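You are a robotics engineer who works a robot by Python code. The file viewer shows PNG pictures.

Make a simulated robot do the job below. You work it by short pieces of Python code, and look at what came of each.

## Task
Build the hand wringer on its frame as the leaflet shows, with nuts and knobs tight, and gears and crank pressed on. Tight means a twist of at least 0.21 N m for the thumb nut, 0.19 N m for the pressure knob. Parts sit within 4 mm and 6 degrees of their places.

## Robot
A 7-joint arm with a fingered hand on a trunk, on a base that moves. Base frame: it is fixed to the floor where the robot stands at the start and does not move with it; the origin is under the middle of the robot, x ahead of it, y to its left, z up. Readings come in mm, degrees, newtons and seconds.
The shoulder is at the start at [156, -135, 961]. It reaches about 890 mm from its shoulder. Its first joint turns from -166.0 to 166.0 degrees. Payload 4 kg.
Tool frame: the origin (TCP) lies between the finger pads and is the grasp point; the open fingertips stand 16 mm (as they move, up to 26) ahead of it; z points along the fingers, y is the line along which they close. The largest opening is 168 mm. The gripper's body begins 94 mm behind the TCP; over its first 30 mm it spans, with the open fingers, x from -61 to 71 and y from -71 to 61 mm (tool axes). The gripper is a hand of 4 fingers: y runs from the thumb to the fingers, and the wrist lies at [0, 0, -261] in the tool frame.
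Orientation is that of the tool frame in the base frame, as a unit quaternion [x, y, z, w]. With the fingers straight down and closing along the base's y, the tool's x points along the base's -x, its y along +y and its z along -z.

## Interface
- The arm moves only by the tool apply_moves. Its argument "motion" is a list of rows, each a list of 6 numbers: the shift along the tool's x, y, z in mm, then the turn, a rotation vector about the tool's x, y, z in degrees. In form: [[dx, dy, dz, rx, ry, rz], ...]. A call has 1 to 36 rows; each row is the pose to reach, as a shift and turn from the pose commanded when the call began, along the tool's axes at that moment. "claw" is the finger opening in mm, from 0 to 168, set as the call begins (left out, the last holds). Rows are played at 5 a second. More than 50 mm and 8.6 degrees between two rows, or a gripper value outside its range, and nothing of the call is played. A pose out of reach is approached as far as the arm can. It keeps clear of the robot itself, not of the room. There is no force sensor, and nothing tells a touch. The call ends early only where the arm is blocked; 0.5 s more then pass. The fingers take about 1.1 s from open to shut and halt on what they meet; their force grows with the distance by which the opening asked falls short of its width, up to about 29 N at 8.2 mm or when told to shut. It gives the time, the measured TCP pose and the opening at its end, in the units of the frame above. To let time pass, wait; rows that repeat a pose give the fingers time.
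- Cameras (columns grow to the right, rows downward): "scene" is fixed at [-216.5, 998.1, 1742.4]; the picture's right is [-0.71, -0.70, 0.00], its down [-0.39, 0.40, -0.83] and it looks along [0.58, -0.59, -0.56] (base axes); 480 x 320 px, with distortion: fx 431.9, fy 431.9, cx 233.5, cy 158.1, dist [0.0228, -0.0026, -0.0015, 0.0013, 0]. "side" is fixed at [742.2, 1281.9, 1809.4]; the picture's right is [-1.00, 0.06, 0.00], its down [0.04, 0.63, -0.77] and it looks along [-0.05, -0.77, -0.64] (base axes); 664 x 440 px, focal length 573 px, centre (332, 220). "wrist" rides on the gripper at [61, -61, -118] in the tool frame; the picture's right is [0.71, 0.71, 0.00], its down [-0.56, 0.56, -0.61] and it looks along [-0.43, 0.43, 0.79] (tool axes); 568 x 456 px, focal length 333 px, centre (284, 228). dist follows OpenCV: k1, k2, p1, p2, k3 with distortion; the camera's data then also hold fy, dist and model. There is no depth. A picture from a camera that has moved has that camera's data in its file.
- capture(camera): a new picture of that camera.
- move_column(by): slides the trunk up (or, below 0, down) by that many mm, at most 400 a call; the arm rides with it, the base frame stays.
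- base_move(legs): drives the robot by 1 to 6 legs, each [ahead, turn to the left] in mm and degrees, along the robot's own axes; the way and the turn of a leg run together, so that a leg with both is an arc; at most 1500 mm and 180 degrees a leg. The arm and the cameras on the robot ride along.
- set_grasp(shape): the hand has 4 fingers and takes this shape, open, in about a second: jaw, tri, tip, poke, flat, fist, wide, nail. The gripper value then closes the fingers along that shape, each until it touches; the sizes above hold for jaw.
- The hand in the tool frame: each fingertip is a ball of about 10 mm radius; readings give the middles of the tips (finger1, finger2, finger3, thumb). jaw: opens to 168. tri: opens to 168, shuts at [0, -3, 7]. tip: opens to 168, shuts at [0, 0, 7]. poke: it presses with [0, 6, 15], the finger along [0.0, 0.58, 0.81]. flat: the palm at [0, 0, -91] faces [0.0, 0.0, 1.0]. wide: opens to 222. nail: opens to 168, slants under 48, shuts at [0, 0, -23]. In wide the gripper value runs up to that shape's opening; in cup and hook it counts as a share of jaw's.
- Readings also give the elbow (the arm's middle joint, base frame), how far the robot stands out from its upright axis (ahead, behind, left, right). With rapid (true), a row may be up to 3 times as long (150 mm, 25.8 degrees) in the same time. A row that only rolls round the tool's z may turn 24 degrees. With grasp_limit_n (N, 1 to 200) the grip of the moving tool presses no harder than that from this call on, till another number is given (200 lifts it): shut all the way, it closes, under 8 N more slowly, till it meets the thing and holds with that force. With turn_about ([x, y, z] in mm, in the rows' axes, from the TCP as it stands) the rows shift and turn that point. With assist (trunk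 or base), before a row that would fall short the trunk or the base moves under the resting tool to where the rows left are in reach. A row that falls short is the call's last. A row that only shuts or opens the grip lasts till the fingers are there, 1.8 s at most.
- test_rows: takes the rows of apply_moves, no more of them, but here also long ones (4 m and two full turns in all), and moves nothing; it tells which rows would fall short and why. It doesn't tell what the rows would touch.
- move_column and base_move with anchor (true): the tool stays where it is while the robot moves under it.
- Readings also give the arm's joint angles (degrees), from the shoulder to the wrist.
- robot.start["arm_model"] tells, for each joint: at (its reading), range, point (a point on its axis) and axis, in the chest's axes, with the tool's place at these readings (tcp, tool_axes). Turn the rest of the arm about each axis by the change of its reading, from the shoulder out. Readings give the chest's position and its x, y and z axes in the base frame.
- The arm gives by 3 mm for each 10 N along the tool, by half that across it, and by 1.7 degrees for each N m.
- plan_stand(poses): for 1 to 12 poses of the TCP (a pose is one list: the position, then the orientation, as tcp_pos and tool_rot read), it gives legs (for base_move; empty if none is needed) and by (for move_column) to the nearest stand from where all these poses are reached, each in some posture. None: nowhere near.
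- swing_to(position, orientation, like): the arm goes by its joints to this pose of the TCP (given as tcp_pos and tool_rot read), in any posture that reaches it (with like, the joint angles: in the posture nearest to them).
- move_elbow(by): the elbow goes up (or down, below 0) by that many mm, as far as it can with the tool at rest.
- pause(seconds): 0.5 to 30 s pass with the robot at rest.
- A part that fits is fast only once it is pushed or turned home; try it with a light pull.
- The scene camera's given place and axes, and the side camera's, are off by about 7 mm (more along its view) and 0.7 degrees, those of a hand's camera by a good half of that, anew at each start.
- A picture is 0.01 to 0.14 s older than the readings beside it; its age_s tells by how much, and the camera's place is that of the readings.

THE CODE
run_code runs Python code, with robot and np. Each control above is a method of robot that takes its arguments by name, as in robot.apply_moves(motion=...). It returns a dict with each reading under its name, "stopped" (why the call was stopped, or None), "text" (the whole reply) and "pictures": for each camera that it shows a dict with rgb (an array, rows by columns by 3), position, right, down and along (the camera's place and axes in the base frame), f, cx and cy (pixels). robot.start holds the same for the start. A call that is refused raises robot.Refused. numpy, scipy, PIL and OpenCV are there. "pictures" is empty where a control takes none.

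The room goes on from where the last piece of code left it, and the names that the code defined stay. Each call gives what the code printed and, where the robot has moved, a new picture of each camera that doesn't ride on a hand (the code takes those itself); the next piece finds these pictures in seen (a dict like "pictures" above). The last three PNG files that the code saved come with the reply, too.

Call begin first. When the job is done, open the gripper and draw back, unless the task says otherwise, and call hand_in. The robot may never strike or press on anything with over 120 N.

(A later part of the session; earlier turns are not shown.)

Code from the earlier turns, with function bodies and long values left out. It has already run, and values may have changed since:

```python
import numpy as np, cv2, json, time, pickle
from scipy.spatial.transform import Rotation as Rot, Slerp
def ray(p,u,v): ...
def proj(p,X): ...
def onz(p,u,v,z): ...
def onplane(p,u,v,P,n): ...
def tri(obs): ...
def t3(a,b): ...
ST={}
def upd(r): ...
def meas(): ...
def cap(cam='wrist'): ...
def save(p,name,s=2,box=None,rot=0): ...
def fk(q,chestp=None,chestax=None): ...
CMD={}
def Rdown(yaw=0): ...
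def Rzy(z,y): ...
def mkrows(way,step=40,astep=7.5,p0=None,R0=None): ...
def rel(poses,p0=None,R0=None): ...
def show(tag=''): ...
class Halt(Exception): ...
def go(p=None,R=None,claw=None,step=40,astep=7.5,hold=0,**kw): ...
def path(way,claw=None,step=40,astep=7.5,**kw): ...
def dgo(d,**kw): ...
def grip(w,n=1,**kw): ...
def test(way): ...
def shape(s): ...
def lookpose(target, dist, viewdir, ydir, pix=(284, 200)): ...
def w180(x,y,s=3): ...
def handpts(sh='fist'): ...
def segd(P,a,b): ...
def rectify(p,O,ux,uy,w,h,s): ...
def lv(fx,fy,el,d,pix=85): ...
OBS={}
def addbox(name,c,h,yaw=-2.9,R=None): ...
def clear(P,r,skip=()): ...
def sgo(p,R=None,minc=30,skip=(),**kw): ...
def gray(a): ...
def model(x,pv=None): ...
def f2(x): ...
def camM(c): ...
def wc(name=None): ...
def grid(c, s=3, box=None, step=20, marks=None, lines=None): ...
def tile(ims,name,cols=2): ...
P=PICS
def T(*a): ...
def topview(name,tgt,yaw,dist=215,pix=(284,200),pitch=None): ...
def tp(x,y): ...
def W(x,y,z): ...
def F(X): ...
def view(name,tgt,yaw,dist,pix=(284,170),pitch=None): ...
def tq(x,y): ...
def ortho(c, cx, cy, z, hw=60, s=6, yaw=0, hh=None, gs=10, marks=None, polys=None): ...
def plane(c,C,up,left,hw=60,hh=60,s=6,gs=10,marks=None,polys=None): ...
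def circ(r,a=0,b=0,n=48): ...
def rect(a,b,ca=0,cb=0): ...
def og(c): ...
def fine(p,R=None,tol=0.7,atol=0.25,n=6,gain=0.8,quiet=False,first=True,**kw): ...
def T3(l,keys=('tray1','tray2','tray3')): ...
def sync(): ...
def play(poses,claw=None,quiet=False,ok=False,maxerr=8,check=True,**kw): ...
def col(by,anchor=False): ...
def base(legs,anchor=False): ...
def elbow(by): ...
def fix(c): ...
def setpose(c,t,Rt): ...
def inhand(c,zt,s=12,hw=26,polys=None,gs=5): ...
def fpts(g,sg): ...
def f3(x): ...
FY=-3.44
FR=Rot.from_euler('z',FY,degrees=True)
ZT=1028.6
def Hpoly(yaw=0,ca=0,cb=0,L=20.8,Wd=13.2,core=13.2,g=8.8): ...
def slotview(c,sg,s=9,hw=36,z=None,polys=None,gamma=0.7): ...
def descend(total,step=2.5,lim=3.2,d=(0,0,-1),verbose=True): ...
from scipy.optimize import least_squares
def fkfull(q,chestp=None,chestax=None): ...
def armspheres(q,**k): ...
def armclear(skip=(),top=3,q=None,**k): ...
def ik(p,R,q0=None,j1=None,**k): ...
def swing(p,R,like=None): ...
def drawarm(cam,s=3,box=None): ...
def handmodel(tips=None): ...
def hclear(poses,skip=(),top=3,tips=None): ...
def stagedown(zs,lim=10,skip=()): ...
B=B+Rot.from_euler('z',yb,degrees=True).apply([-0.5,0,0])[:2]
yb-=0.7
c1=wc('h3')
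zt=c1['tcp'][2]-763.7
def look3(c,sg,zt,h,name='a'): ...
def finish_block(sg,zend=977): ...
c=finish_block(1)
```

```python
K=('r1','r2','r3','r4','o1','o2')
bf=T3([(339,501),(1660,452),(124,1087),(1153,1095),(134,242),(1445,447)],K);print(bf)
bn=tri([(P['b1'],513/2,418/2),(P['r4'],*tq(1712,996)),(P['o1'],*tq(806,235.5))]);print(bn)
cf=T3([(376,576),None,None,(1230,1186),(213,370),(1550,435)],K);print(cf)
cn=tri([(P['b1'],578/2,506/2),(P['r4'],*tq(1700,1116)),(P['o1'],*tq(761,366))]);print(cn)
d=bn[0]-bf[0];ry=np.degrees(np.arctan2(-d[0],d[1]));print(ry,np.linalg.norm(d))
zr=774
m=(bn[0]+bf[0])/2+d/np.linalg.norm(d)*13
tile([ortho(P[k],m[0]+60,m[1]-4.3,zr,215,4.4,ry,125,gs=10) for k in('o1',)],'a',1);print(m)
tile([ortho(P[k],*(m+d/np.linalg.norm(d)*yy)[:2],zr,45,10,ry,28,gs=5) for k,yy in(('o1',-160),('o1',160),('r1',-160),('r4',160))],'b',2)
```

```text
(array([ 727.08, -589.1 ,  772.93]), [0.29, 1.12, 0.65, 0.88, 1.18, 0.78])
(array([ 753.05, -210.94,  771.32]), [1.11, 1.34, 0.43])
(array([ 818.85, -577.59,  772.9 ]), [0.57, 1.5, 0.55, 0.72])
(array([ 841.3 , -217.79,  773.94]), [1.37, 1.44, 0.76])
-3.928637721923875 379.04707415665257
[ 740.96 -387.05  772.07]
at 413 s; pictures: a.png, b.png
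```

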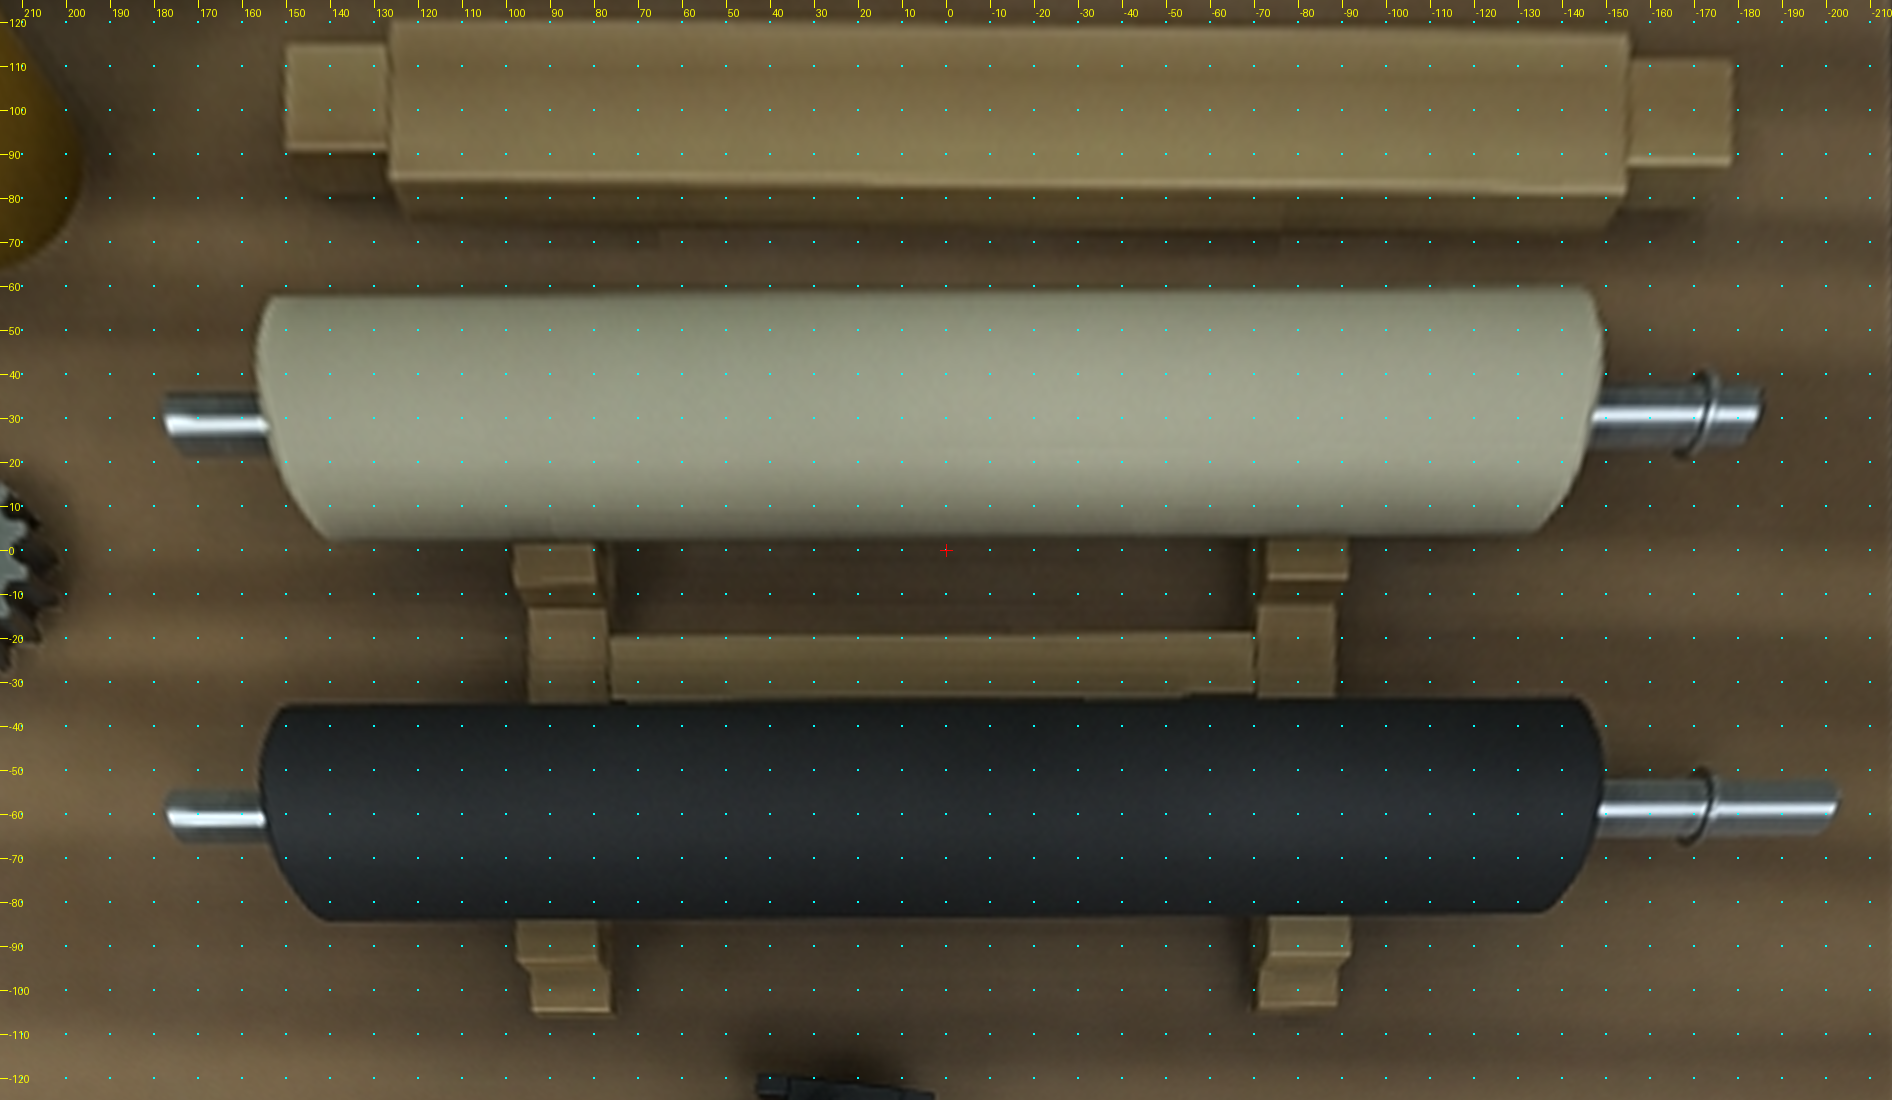

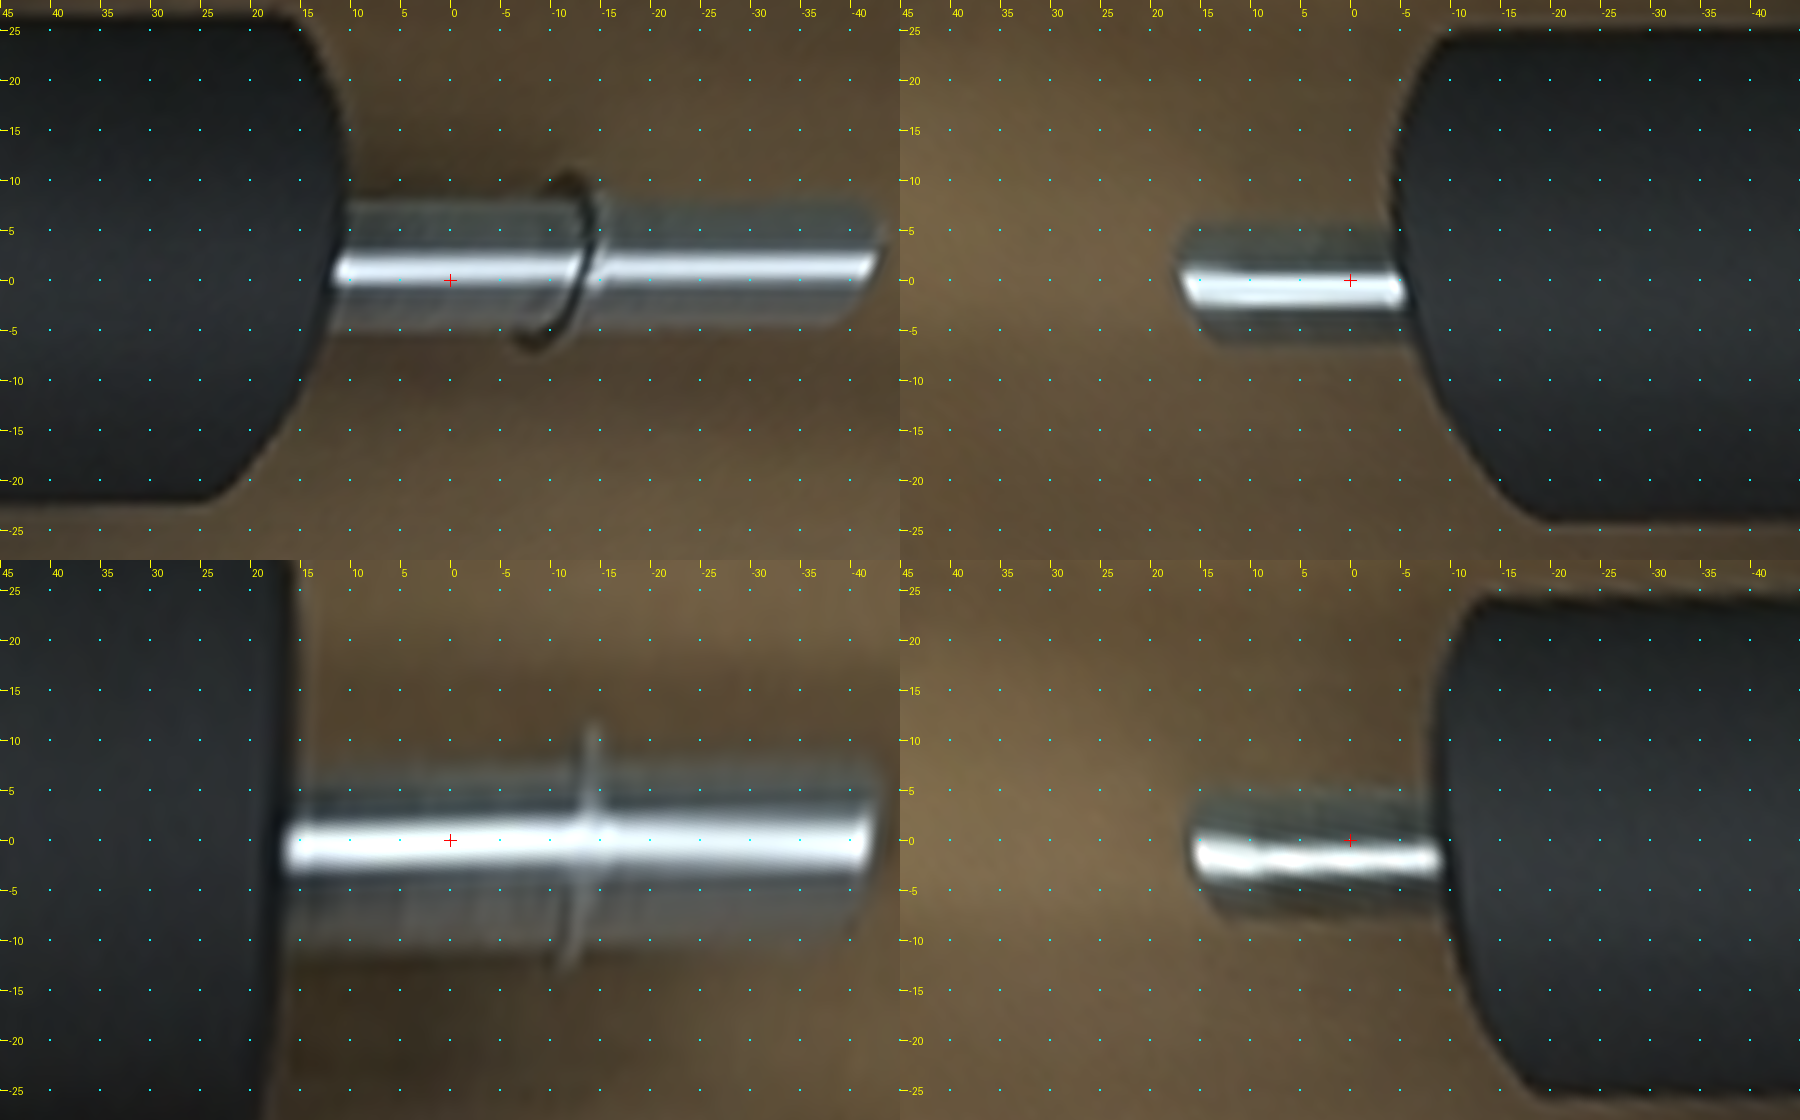

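```python
ry=-3.7
RB=m+Rot.from_euler('z',ry,degrees=True).apply([0.3,2.6,0]);RB[2]=772.5;print(RB)
addbox('blk1',[670,-359,755],[16,22,20],0);OBS.pop('rollers',None)
addbox('cream',[830,-393,773],[23,180,23],ry);addbox('black',RB,[23,180,23],ry)
R=Rdown(ry-45)
go([RB[0],RB[1],1000],R,quiet=True);shape('jaw');grip(100,2,quiet=True)
stagedown([900,830])
c=wc('h1')
q,e=ik([RB[0],RB[1],775],R);print(q,armclear(q=q),hclear([([RB[0],RB[1],775],R)]))
tile([ortho(c,RB[0],RB[1],772.5,130,6,ry,70,gs=10)],'a',1)
```

```text
[ 741.43 -384.48  772.5 ]
900 [('studR', 113), ('postR', 116), ('footR', 140)] [13.4, 29.5, 53.2, 58.2, -0.3, 68.8, -84.2]
830 [('studR', 85), ('postR', 101), ('footR', 144)] [10.8, 32.9, 60.3, 59.9, -0.2, 60.1, -84.9]
[ 11.66  31.63  67.72  57.8    0.    54.47 -84.69] [('studR', 55), ('postR', 79), ('black', 128)] [('blk1', 5), ('cream', 5), ('black', 7)]
at 421 s; pictures: scene, side, a.png
```

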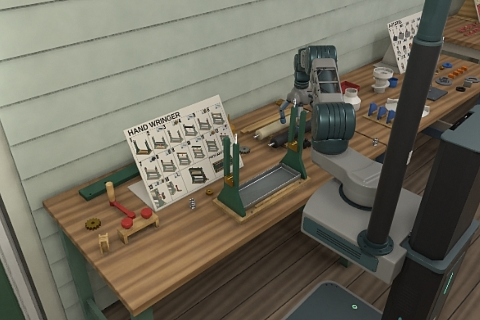

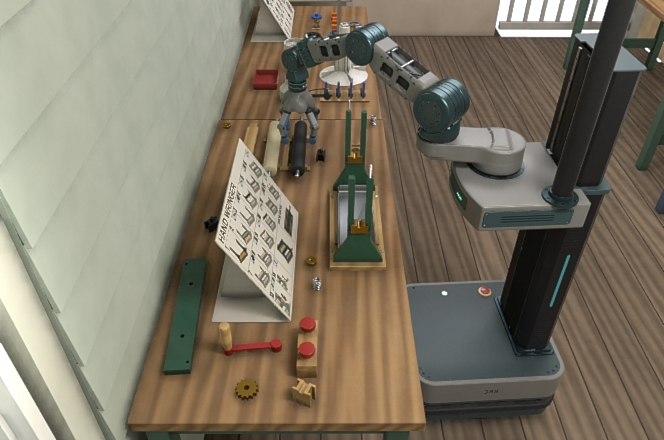

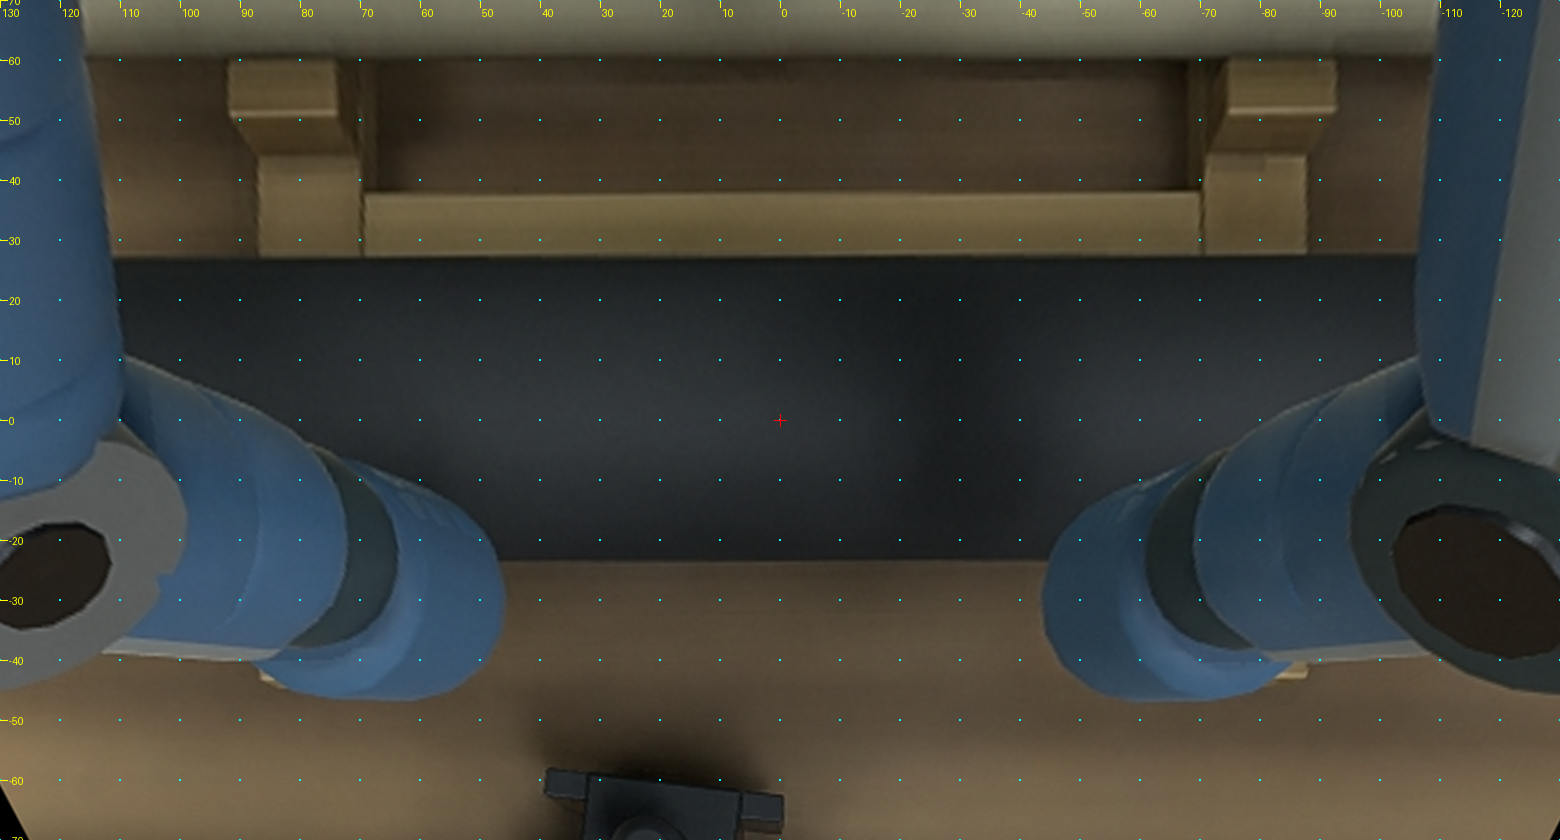

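```python
go([RB[0]+0.3,RB[1]-0.2,776],R,claw=96,step=12,hold=1)
c0=wc('h2');print(c0['tcp'])
grip(50,4,grasp_limit_n=30);print(ST['fingertips'])
c1=wc('h3')
dgo([0,0,30],step=6);c2=wc('h4');print(ST['fingertips'])
tile([grid(c,1.15,step=50) for c in (c0,c1,c2)],'a',3)
```

```text
t 422.0 tcp [ 743.8 -386.   775.4] err [ 2.07 -1.32 -0.6 ] [0.2  0.16 0.18] w 95.5 q [12.6, 30.3, 67.9, 57.2, -0.2, 55.2, -84.3] chz 1106.7 
[ 743.42 -386.05  775.12]
 t 424.2 tcp [ 744.5 -385.1  773.5] err [ 2.77 -0.42 -2.5 ] [0.45 0.17 0.18] w 66.2 q [12.7, 30.3, 68.0, 57.1, -0.4, 55.2, -84.2] chz 1106.6 
[[39.0, 0.5, 6.1], [0.3, 41.3, 5.8], [-41.0, -0.1, 5.6], [0.8, -40.2, 4.8]]
 t 426.2 tcp [ 742.2 -384.9  807. ] err [ 0.47 -0.22  1.  ] [0.3  0.11 0.13] w 66.2 q [12.2, 31.0, 63.5, 59.0, -0.2, 57.7, -84.5] chz 1106.7 
[[39.0, 0.5, 6.1], [0.3, 41.3, 5.8], [-41.0, -0.1, 5.6], [0.8, -40.2, 4.8]]
at 426 s; pictures: scene, side, a.png
```

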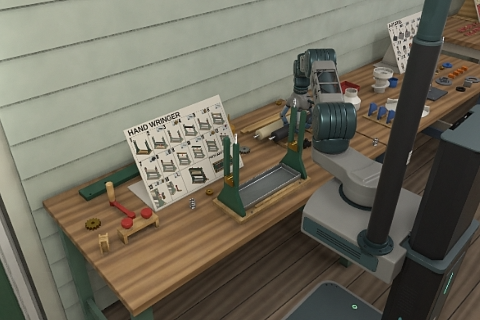

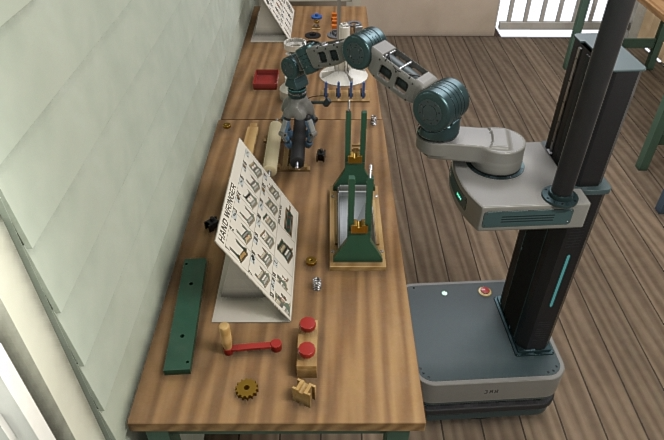

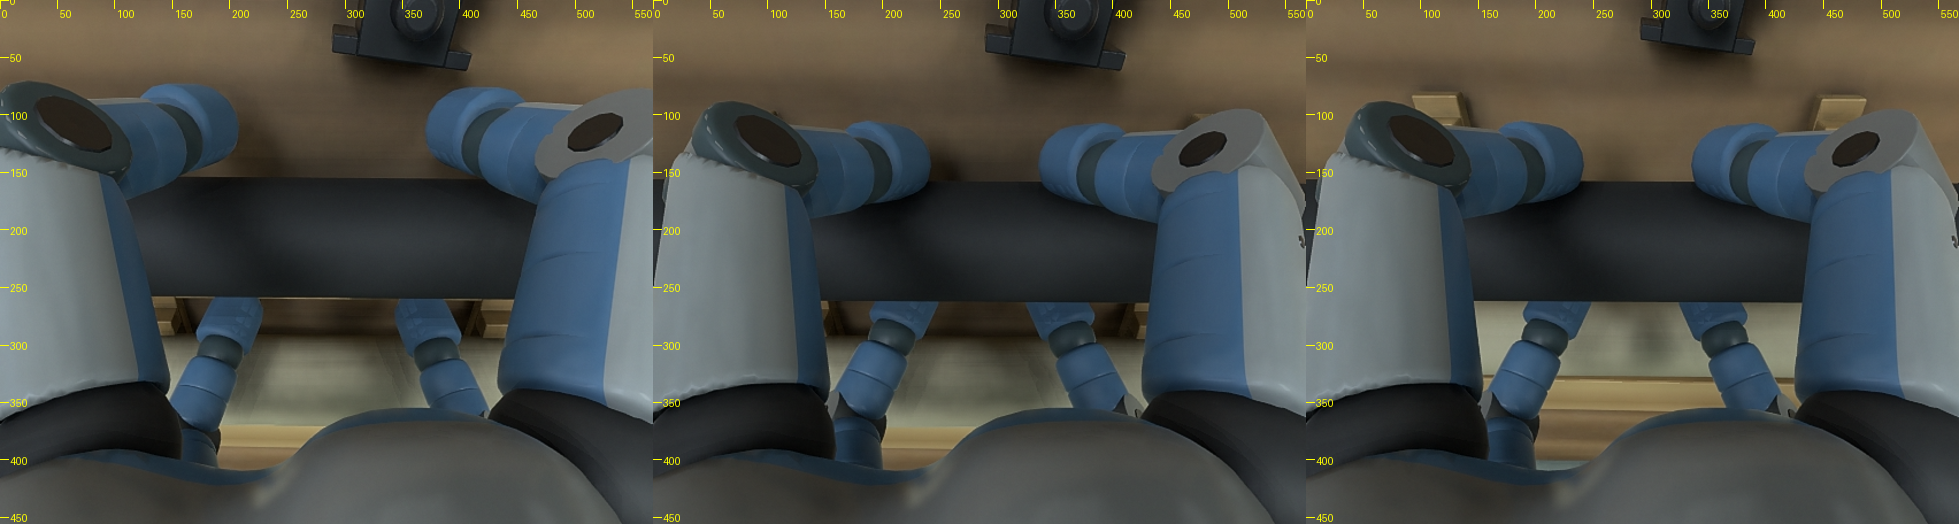

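```python
def edge_v(c,u,v0,hw=6):
    g=gray(c['rgb'])[:,u-3:u+4].mean(1);seg=g[v0-hw:v0+hw+1];d=np.abs(np.diff(seg));i=d.argmax();lo=max(i-1,0);hi=min(i+2,len(d))
    return v0-hw+1+(np.arange(lo,hi)*d[lo:hi]).sum()/d[lo:hi].sum()
def rollerfit(c,top,bot,r=23):
    ct=setpose(c,np.zeros(3),Rot.identity())
    obs=[(u+.5,edge_v(c,u,v),1) for u,v in top]+[(u+.5,edge_v(c,u,v),-1) for u,v in bot]
    ax0=np.array([1,1,0])/2**.5;lat=np.array([-1,1,0])/2**.5
    def f(x):
        p=lat*x[0]+[0,0,x[1]];a=ax0+lat*x[2]+np.array([0,0,x[3]]);out=[]
        for u,v,s in obs:
            o,d=ray(ct,u,v);n=np.cross(d,a);n/=np.linalg.norm(n);out.append(abs((p-o)@n)-r)
        return np.r_[out,x[3]*20]
    s=least_squares(f,[0,0,0,0]);return s.x[:2],np.degrees(s.x[2:]),np.abs(s.fun).max()
print(rollerfit(c2,[(250,158),(284,158),(325,158)],[(160,262),(270,262),(310,262),(420,262)]))
OBS.pop('black')
path([([RB[0],RB[1],1000],R),([700,-350,1115],R)],step=25)
Rr=Rdown(FY-45)
path([(W(0,-2,1115),Rr)],step=30)
print(test([(W(0,-2,888),Rr)]))
c=wc('h5');print(rollerfit(c,[(250,158),(284,158),(325,158)],[(160,262),(270,262),(310,262),(420,262)]))
tile([grid(c,1.5,step=50)],'a',1)
```

```text
(array([0.61, 4.13]), array([-0.42,  0.01]), np.float64(0.05625695961012056))
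 t 429.4 tcp [ 702.1 -350.6 1114.5] err [ 2.1 -0.6 -0.5] [0.3  0.11 0.13] w 66.2 q [14.8, 27.9, 33.8, 48.7, 0.8, 97.7, -85.0] chz 1105.4 
 t 432.5 tcp [ 586.7    8.8 1113.7] err [-0.54  0.12 -1.3 ] [ 0.15  0.06 -0.23] w 66.3 q [-25.9, 41.9, -19.0, 113.8, -1.3, 85.2, -56.2] chz 1103.2 
every row is in reach
fingertips at the last pose, as now bent (base frame): [[560.0, 38.0, 882.0], [617.0, 35.0, 882.0], [614.0, -22.0, 882.0], [557.0, -18.0, 883.0]]
(array([0.56, 3.77]), array([-0.52,  0.06]), np.float64(0.10255266475867941))
at 433 s; pictures: scene, side, a.png
```

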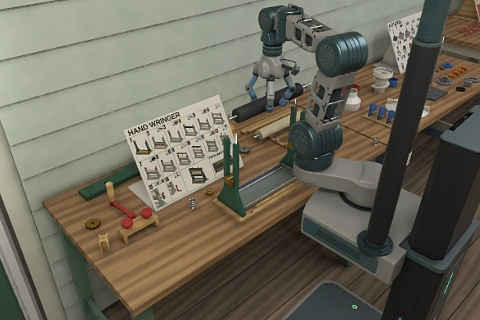

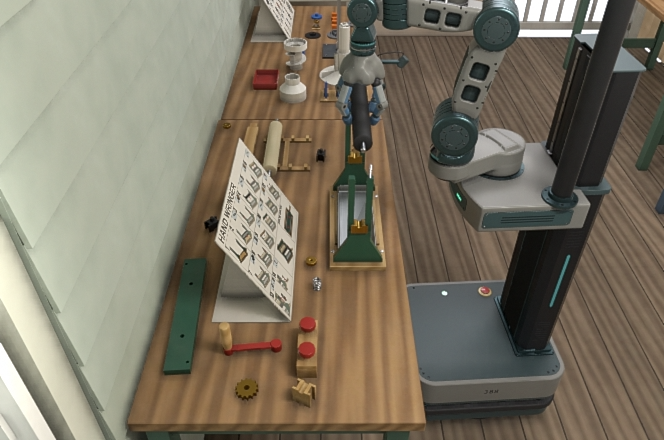

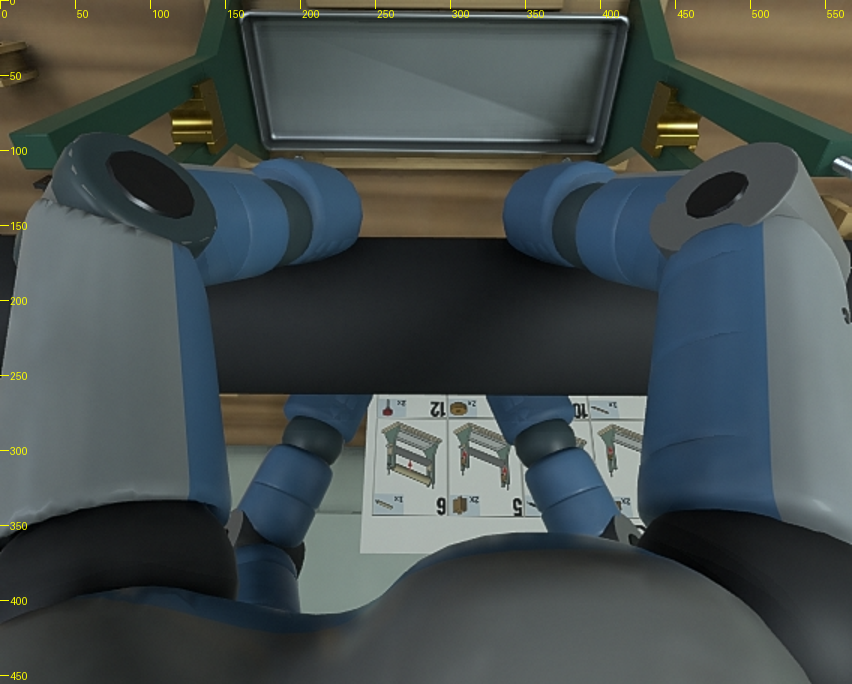

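```python
Rr=Rdown(FY-45-0.5)
go(W(-0.5,-2,1075),Rr,step=15,quiet=True)
go(W(-0.5,-2,1020),Rr,step=10,hold=1);go(W(-0.5,-2,925),Rr,step=15,hold=1);print(armclear())
ok=descend(36,3,lim=3.0)
c=wc('h5');print(ok,rollerfit(c,[(250,158),(284,158),(325,158)],[(160,262),(270,262),(310,262),(420,262)]))
```

```text
t 435.6 tcp [ 586.5    7.1 1020.6] err [-0.24 -1.61  0.6 ] [0.2  0.16 0.27] w 66.5 q [-27.8, 44.7, -15.0, 129.1, -0.5, 66.0, -58.0] chz 1103.4 
 t 437.8 tcp [585.5   8.  925.4] err [-1.24 -0.71  0.4 ] [ 0.1  -0.05  0.01] w 66.1 q [-27.2, 43.5, -4.6, 140.7, -0.1, 44.0, -57.5] chz 1103.4 
[('studR', 121), ('studL', 125), ('postR', 131)]
[ -3.18  -3.18 922.  ] [-2.68 -1.18  0.  ] [ 0.1  -0.05  0.01] 66.1
[ -1.54  -1.98 919.  ] [-1.04  0.02  0.  ] [ 0.1  -0.05  0.01] 66.1
[ -0.39  -2.81 916.6 ] [ 0.11 -0.81  0.6 ] [0.15 0.06 0.01] 66.1
[ -1.31  -0.86 912.9 ] [-0.81  1.14 -0.1 ] [ 0.1  -0.05  0.01] 66.1
[ -2.16  -1.81 910.  ] [-1.66  0.19  0.  ] [ 0.1  -0.05  0.01] 66.1
[ -1.14  -2.05 907.4 ] [-0.64 -0.05  0.4 ] [-0.36  0.04  0.17] 66.1
[ -1.33  -2.26 904.9 ] [-0.83 -0.26  0.9 ] [-0.72  0.08  0.17] 66.1
[ -1.35  -1.86 903.  ] [-0.85  0.14  2.  ] [-1.13  0.01  0.17] 66.1
[ -0.66  -1.62 898.3 ] [-0.16  0.38  0.3 ] [-0.36  0.04  0.01] 66.0
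[ -1.96  -1.8  895.8 ] [-1.46  0.2   0.8 ] [-0.1   0.05  0.01] 66.1
[ -1.08  -3.05 895.3 ] [-0.58 -1.05  3.3 ] [0.   0.   0.01] 66.0
False (array([0.41, 3.34]), array([-0.39,  0.11]), np.float64(0.07889721673675965))
at 446 s; pictures: scene, side
```

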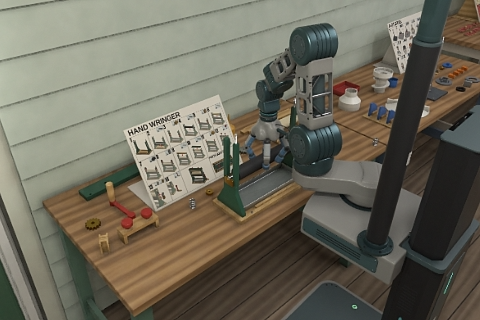

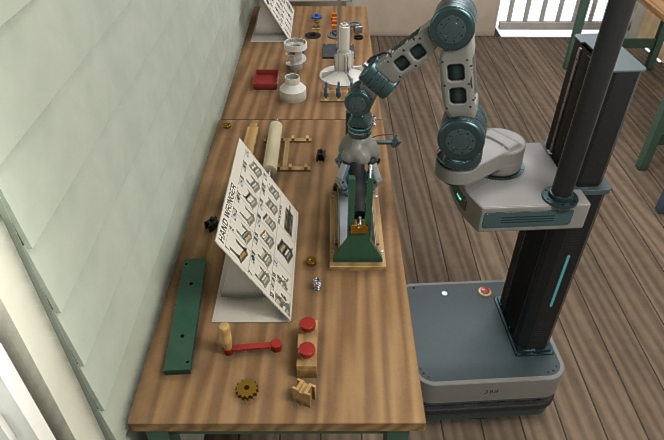

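```python
dgo([0,0,3],quiet=True);grip(100,3,quiet=True)
go(W(0,0,1000),step=20,quiet=True);go(W(0,0,1130),step=30,quiet=True)
addbox('roll1',W(0,-12,892),[23,190,23],FY)
shape('wide')
view('e1',W(0,-170,892),-138,300,pix=(284,170))
view('e2',W(0,-175,892),42,260,pix=(284,200))
view('e3',W(0,160,892),42,300,pix=(284,170))
tile([ortho(dict(P[k],gamma=.7),*W(0,yy,0)[:2],892,45,10,FY,30,gs=5) for k,yy in(('e1',-170),('e2',-170),('e3',160))]+[grid(P['e2'],3.5,(160,120,410,290))],'a',2)
```

```text
e1 300 [ 577.84 -105.69 1038.71] [('studR', 129), ('studL', 143)] [-28.3, 67.1, -5.4, 116.4, 0.6, 69.2, 8.3]
e2 280 [ 574.59 -230.24 1008.31] [('studR', 114), ('roll1', 130)] [19.3, 20.2, -7.3, 124.5, 0.2, 62.9, -171.7]
e3 300 [ 593.5   115.02 1038.99] [('studL', 132), ('roll1', 142)] [-24.3, 12.7, -16.9, 127.0, 0.3, 70.0, -120.5]
at 466 s; pictures: scene, side, a.png
```

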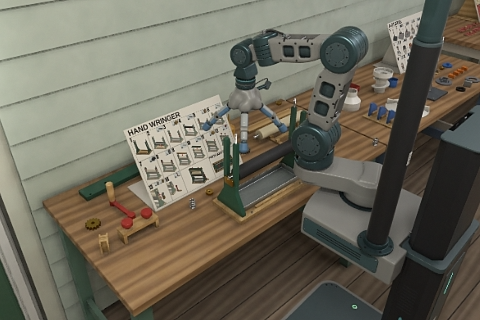

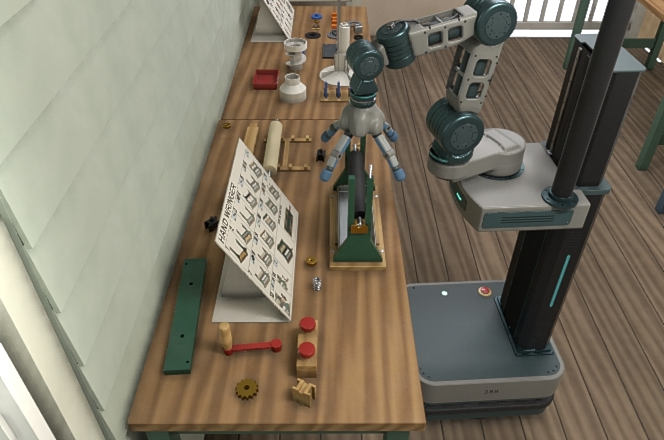

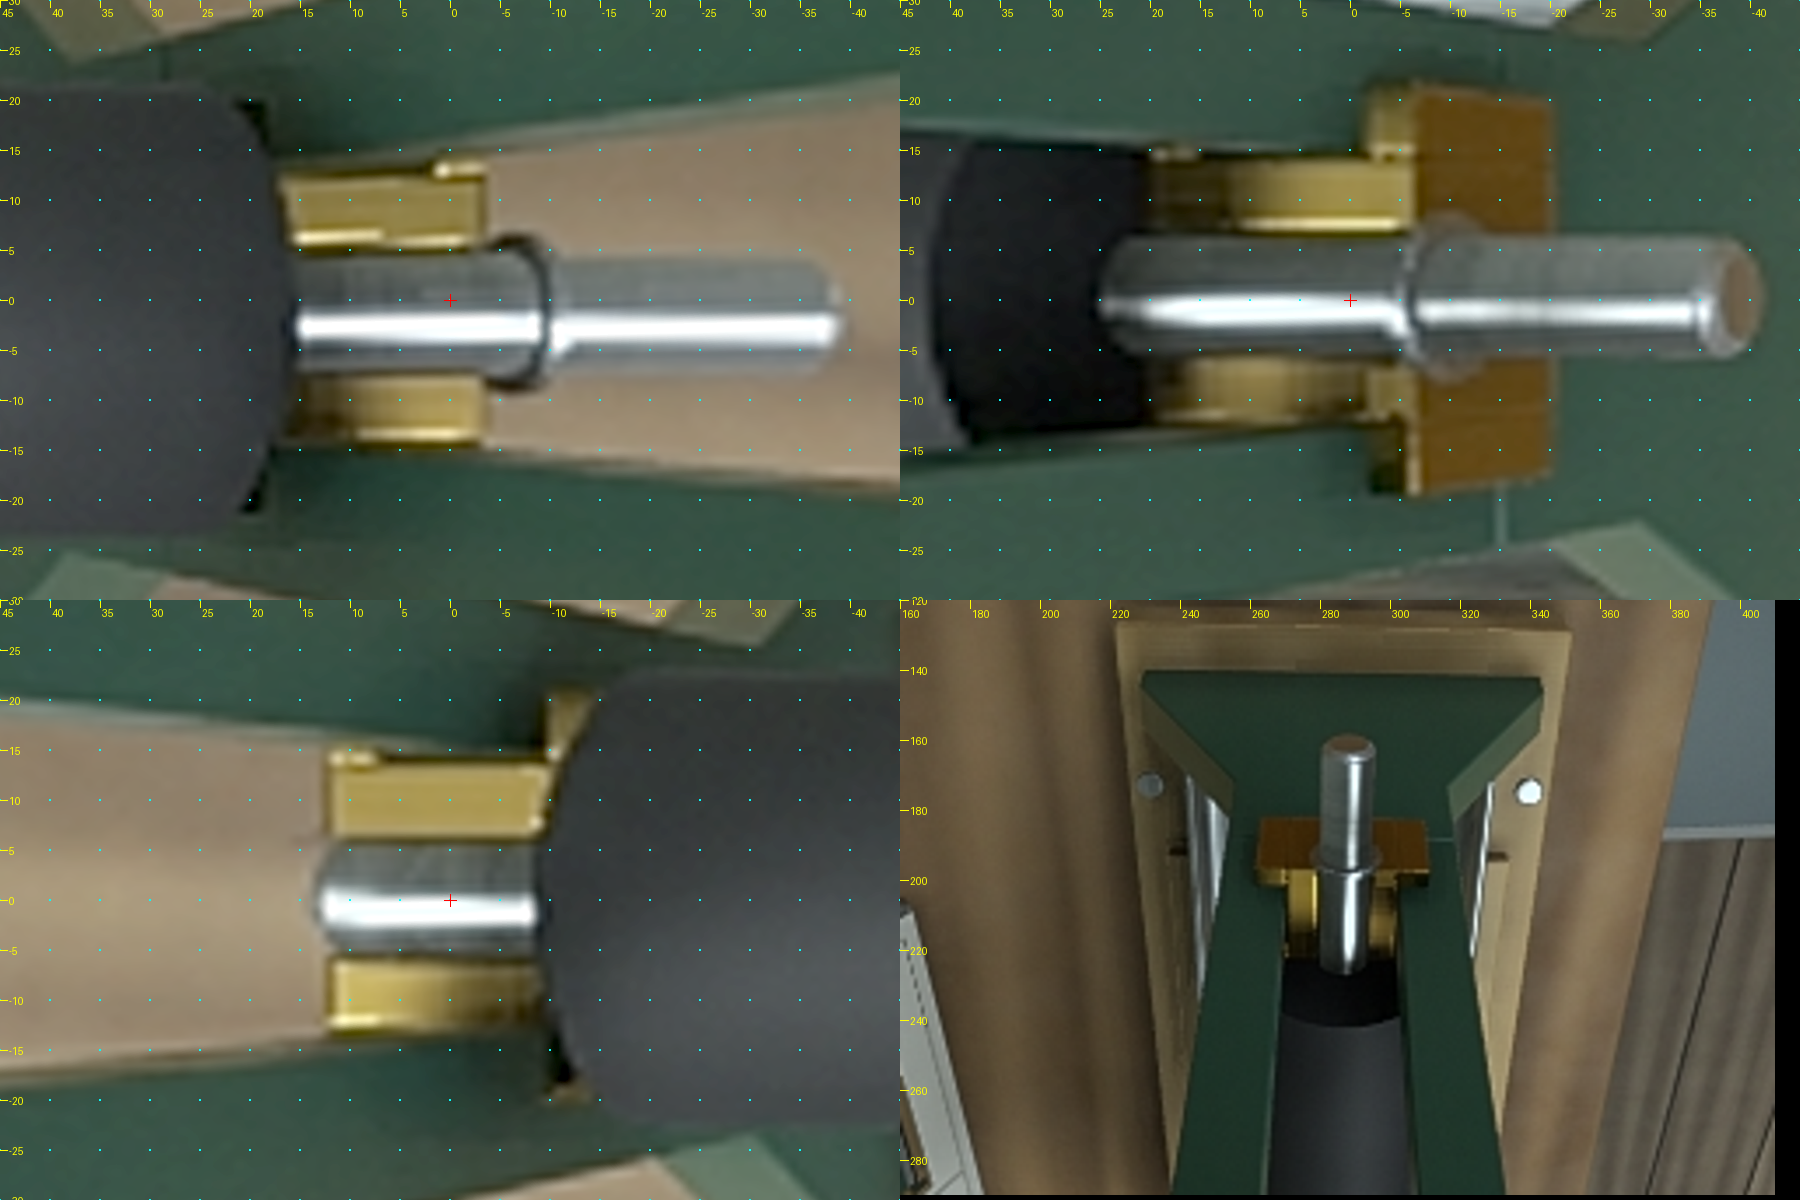

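```python
addbox('spA',[552,-358,760],[16,22,25],0)
view('a1',[552.5,-358,785],-93,230,pix=(284,190));view('a2',[552.5,-358,785],-20,230,pix=(284,190))
tile([ortho(P[k],552.5,-358,z,32,9,-93,32,gs=5,polys=[Hpoly()]) for z in (783.7,787.7) for k in('a1','a2','r2')],'a',3)
```

```text
a1 290 [ 508.95 -308.97  912.85] [('roll1', 125), ('postR', 132)] [11.8, 51.4, 10.6, 125.6, -0.3, 43.8, -60.3]
a2 230 [ 521.63 -373.18  861.05] [('postR', 126), ('roll1', 132)] [22.6, 39.5, 25.2, 116.7, 0.3, 38.3, -132.6]
at 474 s; pictures: scene, side, a.png
```

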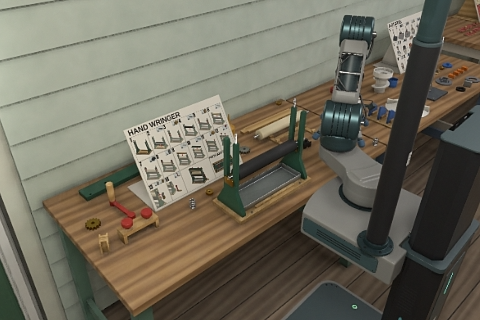

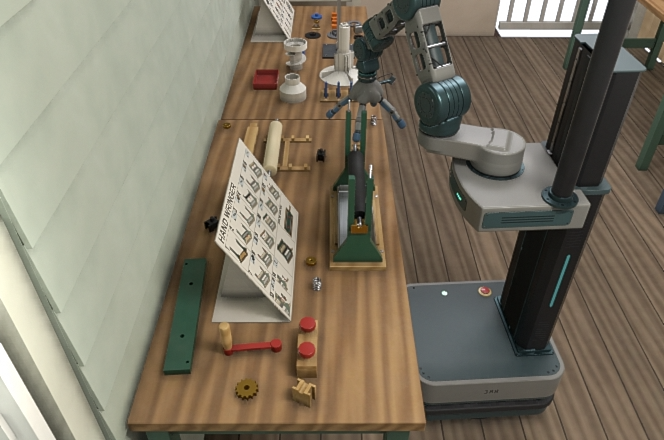

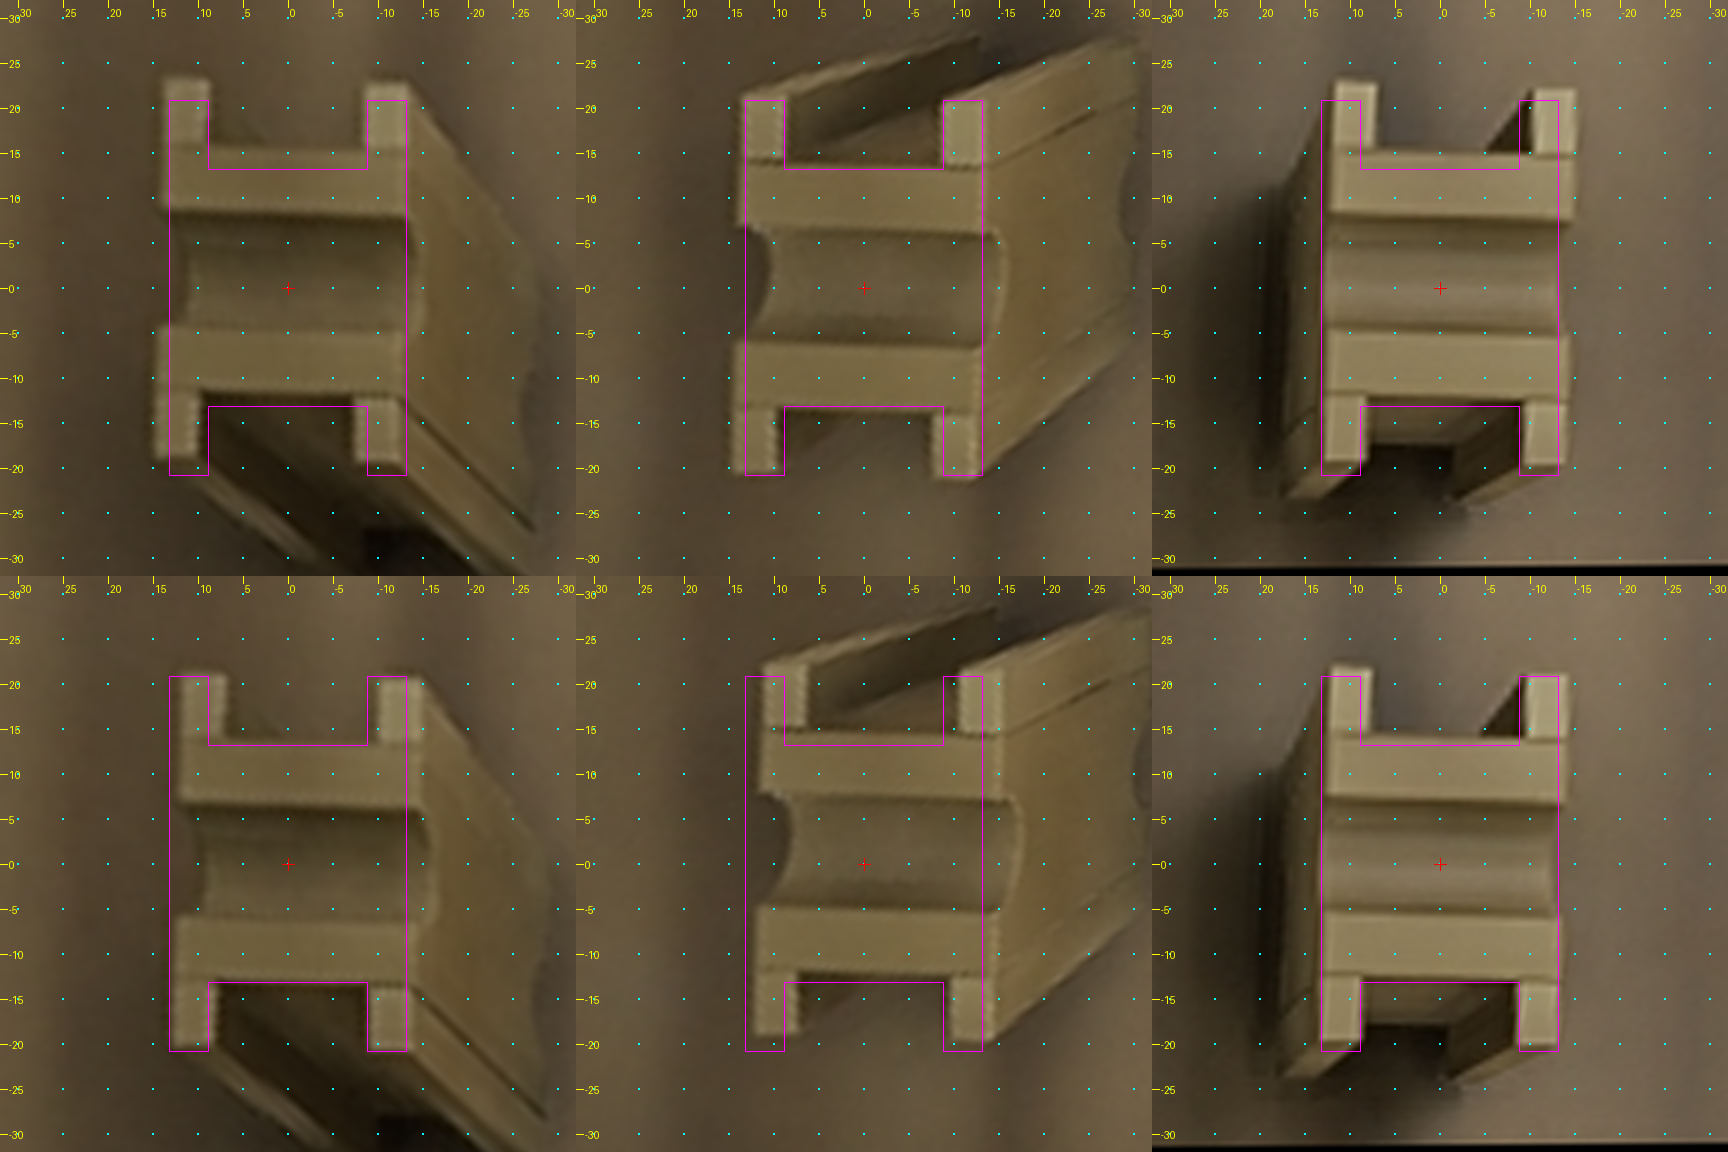

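```python
yb=-94.3;B=np.array([552.5,-358])+Rot.from_euler('z',-93,degrees=True).apply([1.0,-0.7,0])[:2]
go([CMD['p'][0],CMD['p'][1],900],quiet=True);shape('tip');grip(46,2,quiet=True)
sgo([B[0],B[1],860],Rdown(yb),quiet=True);print(hclear([([B[0],B[1],780],Rdown(yb))],skip=('spA',)))
stagedown([815])
c=wc('h1')
tile([ortho(c,*B,786.3,30,10,yb,30,gs=5,polys=[Hpoly(0)]),grid(c,1.3,step=50)],'a',2)
```

```text
[('table', 24), ('blk1', 47), ('roll1', 61)]
815 [('roll1', 126), ('studR', 132), ('postR', 133)] [14.3, 45.6, 35.6, 111.4, 0.1, 33.0, -55.9]
at 481 s; pictures: scene, side, a.png
```

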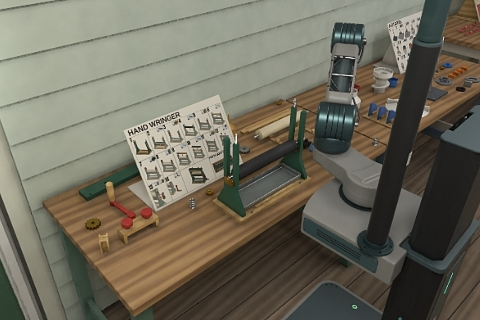

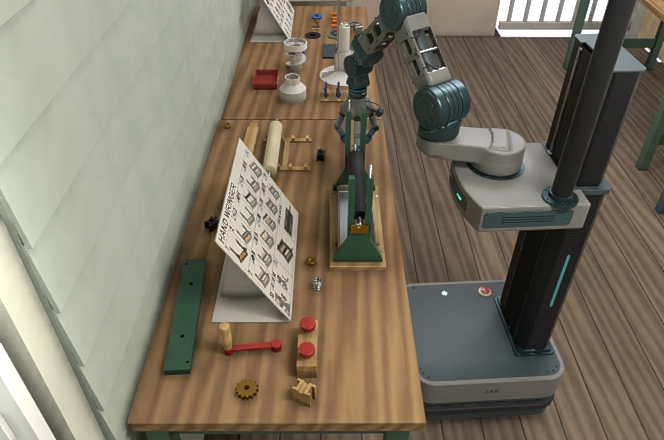

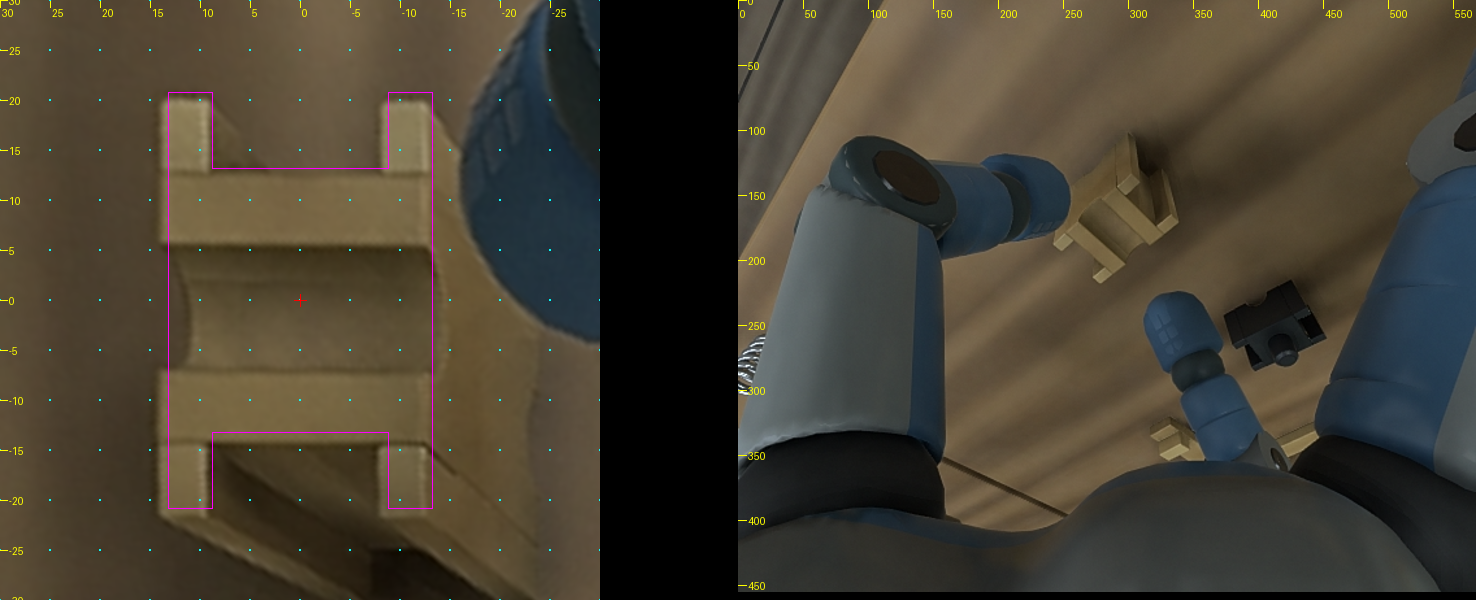

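```python
B=B+Rot.from_euler('z',yb,degrees=True).apply([-0.7,0.6,0])[:2];yb-=0.4
def pickblock(B,yb,ztop,dz=5.5,f=18):
    go([B[0],B[1],ztop-dz],Rdown(yb),step=8,hold=1)
    grip(0,3,grasp_limit_n=f,quiet=True);print(ST['grip_width'],ST['fingertips'])
    c1=wc('h3');zt=(c1['tcp'][2]+CMD['p'][2])/2-ztop;print('zt',zt)
    dgo([0,0,30],step=8,quiet=True);return zt
def overslot(sg,zt,h,gap=5,off=(0,0),dyaw=0):
    zc=max(1110,1075+zt+h+10)
    path([([*CMD['p'][:2],zc],CMD['R']),(W(off[0],160*sg+off[1],zc),Rdown(FY+dyaw))],quiet=True)
    go(W(off[0],160*sg+off[1],ZT+zt+h+gap+20),step=15,quiet=True);go(W(off[0],160*sg+off[1],ZT+zt+h+gap),step=8,hold=1,quiet=True)
    c=wc('s1');print(F(c['tcp']),armclear());look3(c,sg,zt,h);return c
zt=pickblock(B,yb,786.3);OBS.pop('spA')
c=overslot(-1,zt,48.5)
```

```text
t 482.5 tcp [ 550.8 -359.   780.2] err [-1.6  -0.69 -0.6 ] [-0.16  0.01  0.08] w 44.9 q [14.6, 45.3, 41.3, 110.8, 0.1, 27.9, -55.4] chz 1104.0 
22.8 [[103.7, 0.0, 1.9], [-0.9, 20.8, 6.1], [-106.6, -0.6, -0.9], [0.1, -18.8, 6.0]]
zt -5.865966963963388
[   0.58 -160.03 1075.51] [('roll1', 124), ('postR', 144), ('footR', 147)]
at 493 s; pictures: scene, side, a.png
```

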